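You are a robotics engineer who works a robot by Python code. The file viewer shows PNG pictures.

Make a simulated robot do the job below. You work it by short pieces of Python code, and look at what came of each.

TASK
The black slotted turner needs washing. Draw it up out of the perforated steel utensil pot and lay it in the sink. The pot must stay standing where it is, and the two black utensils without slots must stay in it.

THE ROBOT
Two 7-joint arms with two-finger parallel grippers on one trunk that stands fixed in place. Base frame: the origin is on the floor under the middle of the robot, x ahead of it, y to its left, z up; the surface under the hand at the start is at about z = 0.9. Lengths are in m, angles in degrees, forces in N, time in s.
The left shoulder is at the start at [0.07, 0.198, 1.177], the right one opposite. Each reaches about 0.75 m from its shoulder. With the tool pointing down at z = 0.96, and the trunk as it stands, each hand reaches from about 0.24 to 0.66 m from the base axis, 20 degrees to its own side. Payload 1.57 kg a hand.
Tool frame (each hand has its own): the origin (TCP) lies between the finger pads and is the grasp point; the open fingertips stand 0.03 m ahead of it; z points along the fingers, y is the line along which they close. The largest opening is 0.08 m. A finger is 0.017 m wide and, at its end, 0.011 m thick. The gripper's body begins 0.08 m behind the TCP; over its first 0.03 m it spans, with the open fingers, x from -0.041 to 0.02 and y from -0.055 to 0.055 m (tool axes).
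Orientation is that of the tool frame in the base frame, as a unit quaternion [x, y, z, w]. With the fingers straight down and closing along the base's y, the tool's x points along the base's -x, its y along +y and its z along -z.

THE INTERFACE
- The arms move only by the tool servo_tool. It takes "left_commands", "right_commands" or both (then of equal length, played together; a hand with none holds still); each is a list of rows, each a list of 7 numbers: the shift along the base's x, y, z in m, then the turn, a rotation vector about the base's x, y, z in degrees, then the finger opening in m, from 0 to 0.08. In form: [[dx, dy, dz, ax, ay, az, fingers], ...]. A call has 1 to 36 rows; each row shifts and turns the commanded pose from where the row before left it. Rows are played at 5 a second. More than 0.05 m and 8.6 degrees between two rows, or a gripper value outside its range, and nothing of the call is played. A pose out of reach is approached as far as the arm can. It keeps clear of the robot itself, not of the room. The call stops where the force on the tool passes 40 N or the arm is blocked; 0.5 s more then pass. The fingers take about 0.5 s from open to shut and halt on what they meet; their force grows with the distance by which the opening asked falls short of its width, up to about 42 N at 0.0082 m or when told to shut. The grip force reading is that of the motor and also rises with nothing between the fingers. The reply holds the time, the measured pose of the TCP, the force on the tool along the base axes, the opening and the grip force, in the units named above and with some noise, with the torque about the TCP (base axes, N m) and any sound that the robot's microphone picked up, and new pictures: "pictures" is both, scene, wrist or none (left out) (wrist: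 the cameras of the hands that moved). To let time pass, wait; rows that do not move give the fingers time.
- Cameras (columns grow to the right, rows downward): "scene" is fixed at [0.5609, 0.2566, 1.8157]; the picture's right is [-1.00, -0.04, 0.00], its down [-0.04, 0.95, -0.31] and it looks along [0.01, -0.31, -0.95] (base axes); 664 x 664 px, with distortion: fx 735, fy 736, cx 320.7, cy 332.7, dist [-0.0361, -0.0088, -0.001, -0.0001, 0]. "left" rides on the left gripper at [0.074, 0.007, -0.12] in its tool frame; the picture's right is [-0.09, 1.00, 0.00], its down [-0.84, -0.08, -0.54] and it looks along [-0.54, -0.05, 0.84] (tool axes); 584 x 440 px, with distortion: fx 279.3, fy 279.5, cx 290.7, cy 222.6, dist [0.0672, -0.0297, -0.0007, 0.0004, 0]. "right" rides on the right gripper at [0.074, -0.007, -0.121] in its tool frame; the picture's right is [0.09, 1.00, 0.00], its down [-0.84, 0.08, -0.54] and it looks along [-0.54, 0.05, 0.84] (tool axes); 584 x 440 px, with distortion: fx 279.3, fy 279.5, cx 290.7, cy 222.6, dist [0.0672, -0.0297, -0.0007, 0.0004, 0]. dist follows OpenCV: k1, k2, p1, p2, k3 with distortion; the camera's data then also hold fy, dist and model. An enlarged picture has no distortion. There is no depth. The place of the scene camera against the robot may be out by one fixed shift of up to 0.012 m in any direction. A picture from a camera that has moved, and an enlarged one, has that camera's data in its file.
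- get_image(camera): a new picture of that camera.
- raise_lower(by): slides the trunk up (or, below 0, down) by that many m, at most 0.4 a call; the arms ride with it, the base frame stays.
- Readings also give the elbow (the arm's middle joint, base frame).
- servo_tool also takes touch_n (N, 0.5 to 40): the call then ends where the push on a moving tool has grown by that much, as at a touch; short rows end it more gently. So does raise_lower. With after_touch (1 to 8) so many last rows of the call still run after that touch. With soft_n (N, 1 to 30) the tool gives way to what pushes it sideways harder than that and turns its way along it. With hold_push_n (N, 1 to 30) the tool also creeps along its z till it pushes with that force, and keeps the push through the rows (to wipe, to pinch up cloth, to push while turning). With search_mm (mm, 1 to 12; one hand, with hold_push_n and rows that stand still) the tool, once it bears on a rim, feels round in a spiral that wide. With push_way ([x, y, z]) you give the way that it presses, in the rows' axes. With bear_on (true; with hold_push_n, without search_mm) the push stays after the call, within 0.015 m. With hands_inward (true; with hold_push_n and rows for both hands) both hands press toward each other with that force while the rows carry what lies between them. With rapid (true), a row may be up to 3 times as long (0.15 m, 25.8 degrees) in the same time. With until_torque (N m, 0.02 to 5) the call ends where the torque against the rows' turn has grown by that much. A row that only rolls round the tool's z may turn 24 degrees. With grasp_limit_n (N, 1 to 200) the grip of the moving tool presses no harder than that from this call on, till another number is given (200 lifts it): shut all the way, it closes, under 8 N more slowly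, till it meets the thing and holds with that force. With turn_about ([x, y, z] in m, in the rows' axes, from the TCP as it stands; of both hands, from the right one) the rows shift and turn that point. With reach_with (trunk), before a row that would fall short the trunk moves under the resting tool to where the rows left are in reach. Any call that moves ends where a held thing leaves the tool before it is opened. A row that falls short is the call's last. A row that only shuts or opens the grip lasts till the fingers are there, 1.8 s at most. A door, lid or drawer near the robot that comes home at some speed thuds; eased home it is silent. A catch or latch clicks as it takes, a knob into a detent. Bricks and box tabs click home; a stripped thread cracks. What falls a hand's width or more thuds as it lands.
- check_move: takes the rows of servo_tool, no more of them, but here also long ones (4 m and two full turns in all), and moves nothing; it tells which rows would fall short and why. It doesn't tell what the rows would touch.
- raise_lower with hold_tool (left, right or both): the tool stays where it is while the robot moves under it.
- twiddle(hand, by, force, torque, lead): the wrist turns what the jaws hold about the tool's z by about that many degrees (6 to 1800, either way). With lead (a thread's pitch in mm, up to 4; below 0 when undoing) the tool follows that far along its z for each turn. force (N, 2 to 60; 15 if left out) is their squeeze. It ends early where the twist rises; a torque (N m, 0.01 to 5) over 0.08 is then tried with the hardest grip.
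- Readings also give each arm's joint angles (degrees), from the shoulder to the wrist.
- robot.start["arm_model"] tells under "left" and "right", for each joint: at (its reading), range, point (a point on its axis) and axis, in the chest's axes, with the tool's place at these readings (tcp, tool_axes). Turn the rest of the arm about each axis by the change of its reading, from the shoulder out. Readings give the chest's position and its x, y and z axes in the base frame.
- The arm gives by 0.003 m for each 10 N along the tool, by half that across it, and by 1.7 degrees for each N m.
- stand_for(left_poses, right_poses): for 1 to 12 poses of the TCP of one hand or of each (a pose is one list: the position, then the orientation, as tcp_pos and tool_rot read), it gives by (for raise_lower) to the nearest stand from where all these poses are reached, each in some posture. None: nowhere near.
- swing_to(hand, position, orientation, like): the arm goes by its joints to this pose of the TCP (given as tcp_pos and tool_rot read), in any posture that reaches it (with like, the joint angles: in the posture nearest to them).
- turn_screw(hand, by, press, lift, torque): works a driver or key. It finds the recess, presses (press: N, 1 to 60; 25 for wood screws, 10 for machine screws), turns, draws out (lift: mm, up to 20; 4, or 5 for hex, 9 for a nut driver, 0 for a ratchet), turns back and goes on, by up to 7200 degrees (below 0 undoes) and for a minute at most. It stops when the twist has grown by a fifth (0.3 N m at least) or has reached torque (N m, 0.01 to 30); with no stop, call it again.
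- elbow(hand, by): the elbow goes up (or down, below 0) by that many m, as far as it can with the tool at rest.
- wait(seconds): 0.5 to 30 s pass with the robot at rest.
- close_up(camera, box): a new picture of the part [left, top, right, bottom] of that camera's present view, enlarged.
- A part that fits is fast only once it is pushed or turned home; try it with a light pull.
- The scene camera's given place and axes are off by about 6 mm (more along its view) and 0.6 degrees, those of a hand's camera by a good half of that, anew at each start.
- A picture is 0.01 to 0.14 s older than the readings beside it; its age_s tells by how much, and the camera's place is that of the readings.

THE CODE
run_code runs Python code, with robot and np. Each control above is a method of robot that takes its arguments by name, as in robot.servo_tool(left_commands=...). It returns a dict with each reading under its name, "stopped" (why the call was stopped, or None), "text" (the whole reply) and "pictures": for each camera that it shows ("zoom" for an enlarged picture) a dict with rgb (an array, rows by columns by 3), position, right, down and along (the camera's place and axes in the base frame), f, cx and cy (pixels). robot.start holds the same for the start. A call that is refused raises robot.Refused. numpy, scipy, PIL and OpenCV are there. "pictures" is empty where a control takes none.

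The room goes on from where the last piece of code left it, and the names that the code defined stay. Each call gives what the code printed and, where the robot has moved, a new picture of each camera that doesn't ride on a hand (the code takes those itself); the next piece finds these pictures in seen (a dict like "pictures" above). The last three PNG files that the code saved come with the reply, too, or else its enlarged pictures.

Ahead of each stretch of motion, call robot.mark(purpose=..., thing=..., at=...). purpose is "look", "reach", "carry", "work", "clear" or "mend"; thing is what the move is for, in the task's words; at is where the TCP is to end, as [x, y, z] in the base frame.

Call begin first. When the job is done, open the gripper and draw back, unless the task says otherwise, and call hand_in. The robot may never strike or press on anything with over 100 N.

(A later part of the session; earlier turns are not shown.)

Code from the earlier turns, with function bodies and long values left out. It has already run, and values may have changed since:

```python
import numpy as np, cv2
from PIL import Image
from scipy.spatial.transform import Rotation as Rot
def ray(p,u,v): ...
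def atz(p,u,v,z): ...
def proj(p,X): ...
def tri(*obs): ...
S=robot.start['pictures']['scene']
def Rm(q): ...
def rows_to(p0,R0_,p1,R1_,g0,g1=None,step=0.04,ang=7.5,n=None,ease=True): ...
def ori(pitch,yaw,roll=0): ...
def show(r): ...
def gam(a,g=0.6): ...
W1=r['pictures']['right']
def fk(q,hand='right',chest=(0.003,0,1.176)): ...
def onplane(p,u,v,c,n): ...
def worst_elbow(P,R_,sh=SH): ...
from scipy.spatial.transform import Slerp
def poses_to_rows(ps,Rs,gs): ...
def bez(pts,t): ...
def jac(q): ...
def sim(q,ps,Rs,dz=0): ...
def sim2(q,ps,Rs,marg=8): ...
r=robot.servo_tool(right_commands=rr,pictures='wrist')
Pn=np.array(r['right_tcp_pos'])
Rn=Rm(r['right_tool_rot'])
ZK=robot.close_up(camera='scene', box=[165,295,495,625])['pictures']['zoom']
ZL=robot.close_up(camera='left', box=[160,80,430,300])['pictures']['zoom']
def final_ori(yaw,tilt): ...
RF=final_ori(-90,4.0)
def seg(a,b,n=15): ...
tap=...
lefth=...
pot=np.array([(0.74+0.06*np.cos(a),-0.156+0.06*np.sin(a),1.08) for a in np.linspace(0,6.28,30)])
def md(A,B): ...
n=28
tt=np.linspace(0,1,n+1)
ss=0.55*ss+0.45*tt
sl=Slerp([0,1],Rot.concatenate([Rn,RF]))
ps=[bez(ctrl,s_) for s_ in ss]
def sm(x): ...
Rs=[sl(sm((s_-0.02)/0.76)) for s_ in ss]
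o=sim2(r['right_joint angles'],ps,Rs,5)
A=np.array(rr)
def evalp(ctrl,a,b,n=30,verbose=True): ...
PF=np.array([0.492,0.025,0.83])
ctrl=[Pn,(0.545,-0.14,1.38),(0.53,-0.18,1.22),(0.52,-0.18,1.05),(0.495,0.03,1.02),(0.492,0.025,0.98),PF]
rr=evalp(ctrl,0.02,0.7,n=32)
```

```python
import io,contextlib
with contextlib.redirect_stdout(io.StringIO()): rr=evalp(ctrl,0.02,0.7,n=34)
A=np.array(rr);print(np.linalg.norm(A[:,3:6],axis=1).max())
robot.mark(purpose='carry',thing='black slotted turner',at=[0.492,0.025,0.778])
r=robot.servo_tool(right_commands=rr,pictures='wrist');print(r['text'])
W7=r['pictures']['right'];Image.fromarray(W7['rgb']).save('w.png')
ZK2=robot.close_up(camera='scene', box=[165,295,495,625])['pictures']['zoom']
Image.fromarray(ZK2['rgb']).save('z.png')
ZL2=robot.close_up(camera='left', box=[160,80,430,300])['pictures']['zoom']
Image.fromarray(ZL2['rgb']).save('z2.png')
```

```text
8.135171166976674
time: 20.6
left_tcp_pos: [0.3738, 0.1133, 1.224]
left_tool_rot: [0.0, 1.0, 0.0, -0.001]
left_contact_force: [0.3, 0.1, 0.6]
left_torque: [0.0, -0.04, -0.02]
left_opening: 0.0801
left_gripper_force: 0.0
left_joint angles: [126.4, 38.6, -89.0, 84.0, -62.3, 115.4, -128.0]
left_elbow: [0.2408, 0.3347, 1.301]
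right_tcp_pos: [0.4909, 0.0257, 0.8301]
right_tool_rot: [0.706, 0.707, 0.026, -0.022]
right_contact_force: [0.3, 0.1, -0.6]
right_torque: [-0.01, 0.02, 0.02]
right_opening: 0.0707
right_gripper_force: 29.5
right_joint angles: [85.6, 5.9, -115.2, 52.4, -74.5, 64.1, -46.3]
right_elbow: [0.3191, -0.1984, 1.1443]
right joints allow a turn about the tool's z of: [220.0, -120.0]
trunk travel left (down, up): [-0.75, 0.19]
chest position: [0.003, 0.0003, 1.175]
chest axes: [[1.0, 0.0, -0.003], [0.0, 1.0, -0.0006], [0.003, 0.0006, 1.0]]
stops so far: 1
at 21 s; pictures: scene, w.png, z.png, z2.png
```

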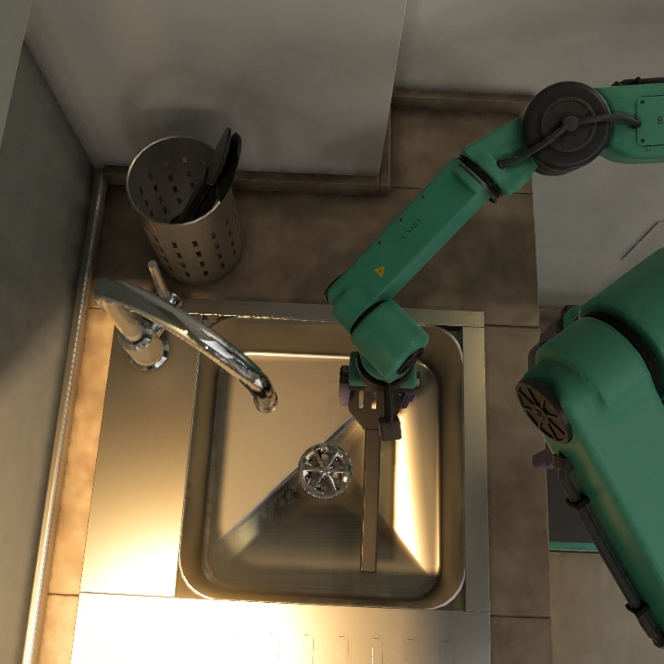

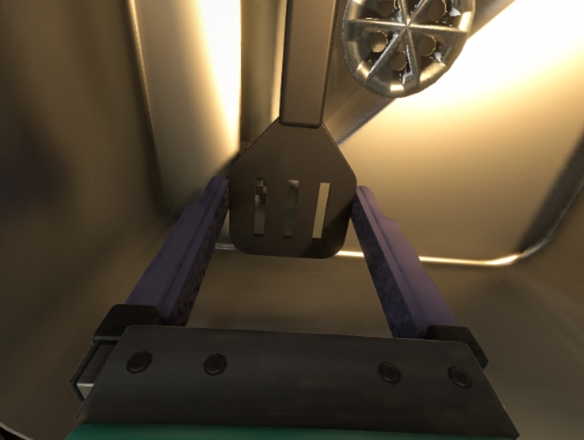

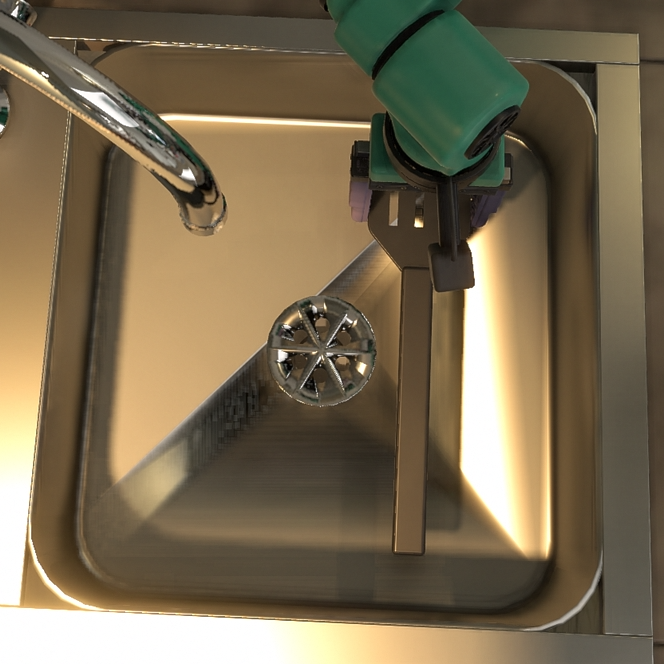

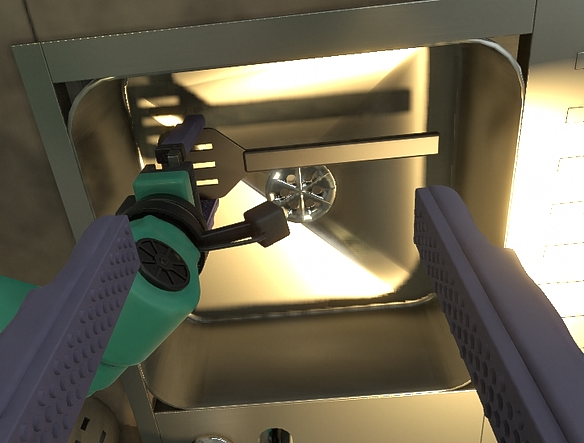

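```python
print(tri((ZK2,409,553),(ZL2,439,143)), tri((S,325,470),(W7,408,25)))
rr=[[0,0,-d_,0,0,0,0.055] for d_ in (0.015,0.015,0.01,0.005,0.004,0.003,0.003,0.003,0.003,0.003)]
r=robot.servo_tool(right_commands=rr,touch_n=2.5,pictures='wrist');print(r['text'])
W8=r['pictures']['right'];Image.fromarray(gam(W8['rgb'],0.7)).save('w.png')
ZL3=robot.close_up(camera='left', box=[190,90,390,240])['pictures']['zoom']
Image.fromarray(ZL3['rgb']).save('z2.png')
```

```text
(array([0.4974, 0.2558, 0.8   ]), [np.float64(0.000552536796285042), np.float64(0.000552536796284828)]) (array([0.5597, 0.1163, 0.7295]), [np.float64(0.0007215537855934285), np.float64(0.0007215537855934423)])
time: 23.9
left_tcp_pos: [0.374, 0.1133, 1.2238]
left_tool_rot: [0.0, 1.0, 0.0, -0.001]
left_contact_force: [0.2, -0.3, 0.9]
left_torque: [0.0, -0.01, 0.01]
left_opening: 0.0801
left_gripper_force: 0.0
left_joint angles: [126.3, 38.6, -89.0, 84.0, -62.3, 115.4, -128.0]
left_elbow: [0.2403, 0.3303, 1.3009]
right_tcp_pos: [0.4909, 0.0252, 0.7761]
right_tool_rot: [0.707, 0.707, 0.027, -0.025]
right_contact_force: [0.3, 1.1, -0.4]
right_torque: [-0.07, 0.05, 0.0]
right_opening: 0.0707
right_gripper_force: 28.8
right_joint angles: [77.5, 1.9, -116.1, 42.4, -75.0, 60.1, -51.2]
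right_elbow: [0.3143, -0.1811, 1.1097]
right joints allow a turn about the tool's z of: [220.0, -120.0]
trunk travel left (down, up): [-0.749, 0.191]
chest position: [0.003, 0.0002, 1.175]
chest axes: [[1.0, 0.0, -0.0031], [0.0, 1.0, -0.0005], [0.0031, 0.0005, 1.0]]
stops so far: 1
stopped in row 9 (right hand): the force on the tool changed by as much as was asked; the commanded pose now lies on the row's line, as far along as the tool got
at 24 s; pictures: scene, w.png, z2.png
```

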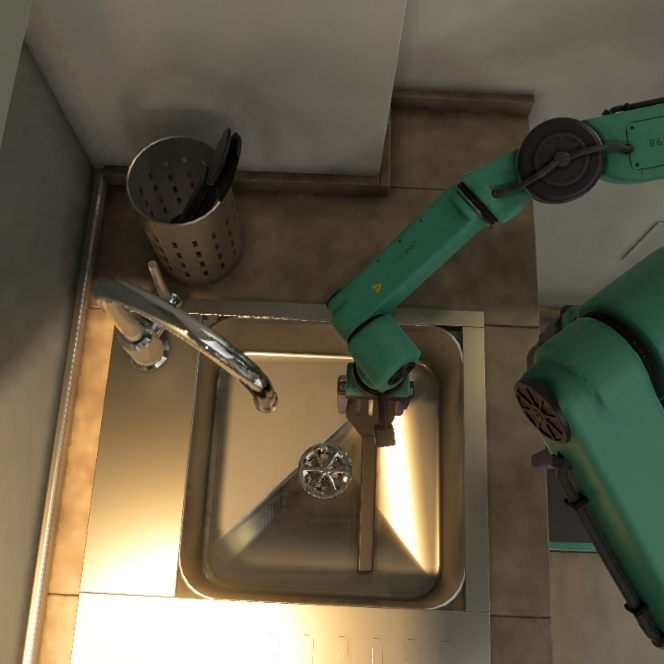

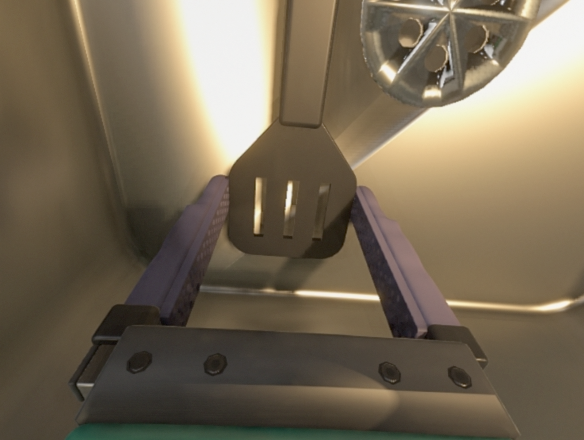

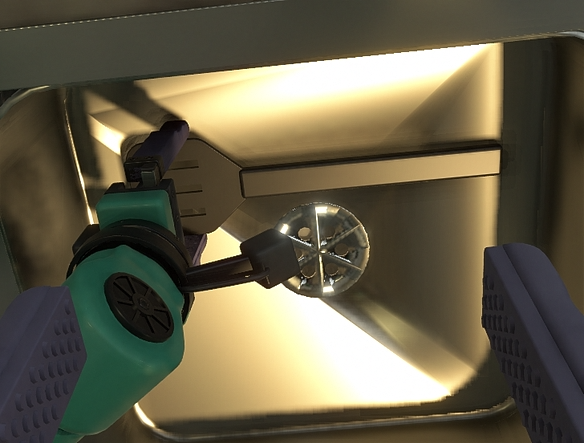

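```python
Pn=np.array(r['right_tcp_pos'])
rr=[[0,0,0,0,0,0,0.08],[0,0,0,0,0,0,0.08],[0,0,0.004,0,0,0,0.08],[0,0,0.012,0,0,0,0.08],[0,0,0.025,0,0,0,0.08],[0,0,0.035,0,0,0,0.08],[0,-0.003,0.04,0,0,0,0.08],[-0.003,-0.01,0.04,0,0,0,0.08],[-0.005,-0.018,0.035,0,0,0,0.08],[-0.006,-0.022,0.025,0,0,0,0.08],[-0.004,-0.015,0.012,0,0,0,0.08]]
print(robot.check_move(right_commands=rr)['text'])
robot.mark(purpose='clear',thing='black slotted turner',at=(Pn+np.array(rr)[:,:3].sum(0)).tolist())
r=robot.servo_tool(right_commands=rr,pictures='wrist');print(r['text'])
Image.fromarray(robot.close_up(camera='scene', box=[165,295,495,625])['pictures']['zoom']['rgb']).save('z.png')
ZE=robot.close_up(camera='scene', box=[110,100,290,300])['pictures']['zoom']
Image.fromarray(gam(ZE['rgb'],0.7)).save('z2.png')
Image.fromarray(robot.close_up(camera='left', box=[160,80,430,300])['pictures']['zoom']['rgb']).save('z3.png')
```

```text
every row is in reach
time: 26.9
left_tcp_pos: [0.3741, 0.1132, 1.2239]
left_tool_rot: [0.0, 1.0, 0.0, -0.001]
left_contact_force: [-0.2, 0.7, 0.8]
left_torque: [-0.01, -0.03, -0.02]
left_opening: 0.0801
left_gripper_force: 0.0
left_joint angles: [126.3, 38.6, -89.0, 83.9, -62.3, 115.4, -128.0]
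left_elbow: [0.2403, 0.3303, 1.3009]
right_tcp_pos: [0.4741, -0.0424, 1.0046]
right_tool_rot: [0.707, 0.707, 0.027, -0.025]
right_contact_force: [1.5, 0.1, 0.4]
right_torque: [0.02, 0.03, 0.04]
right_opening: 0.0803
right_gripper_force: 0.0
right_joint angles: [105.9, 27.0, -106.5, 76.8, -71.3, 81.3, -43.5]
right_elbow: [0.2991, -0.2893, 1.2321]
right joints allow a turn about the tool's z of: [230.0, -130.0]
trunk travel left (down, up): [-0.749, 0.191]
chest position: [0.003, 0.0002, 1.175]
chest axes: [[1.0, 0.0, -0.0031], [0.0, 1.0, -0.0005], [0.0031, 0.0005, 1.0]]
stops so far: 1
at 27 s; pictures: scene, z.png, z2.png, z3.png
```

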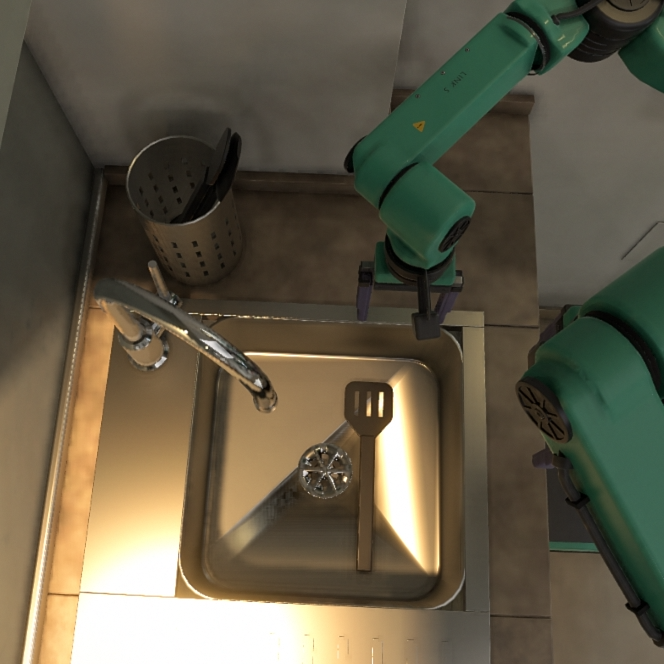

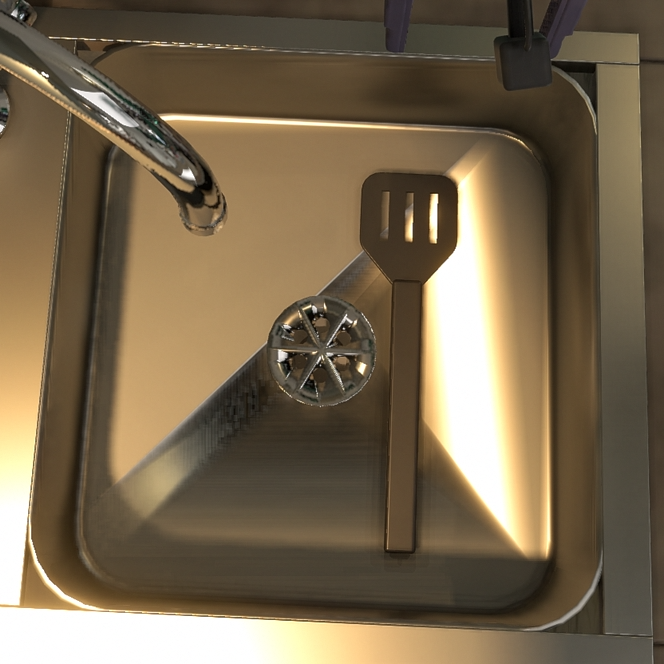

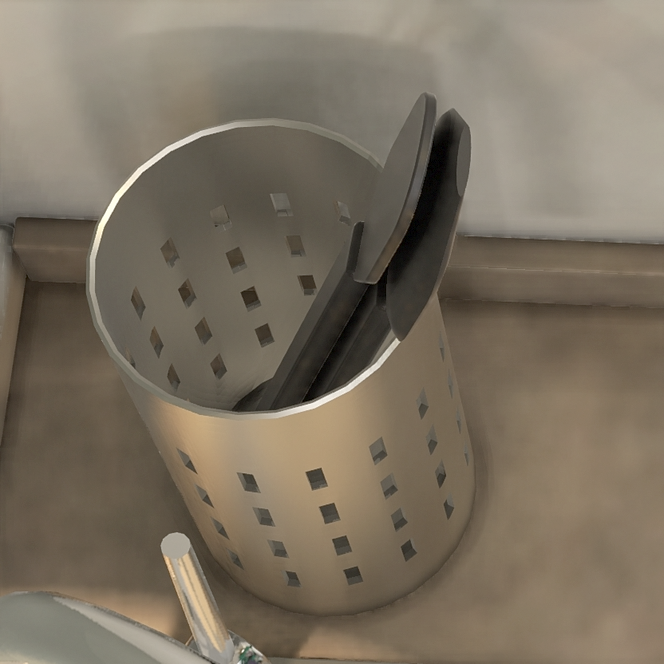

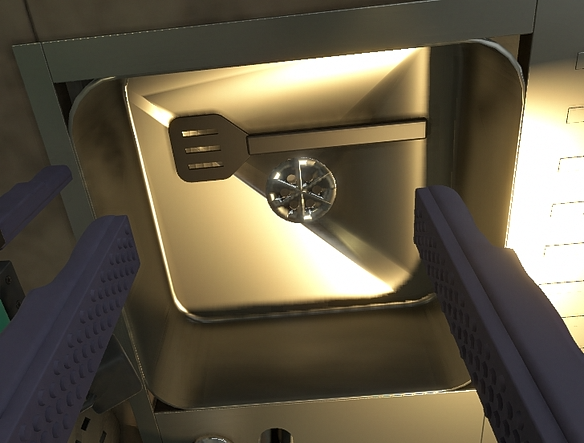

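Request:
hand_in()

```text
Handed in.
```

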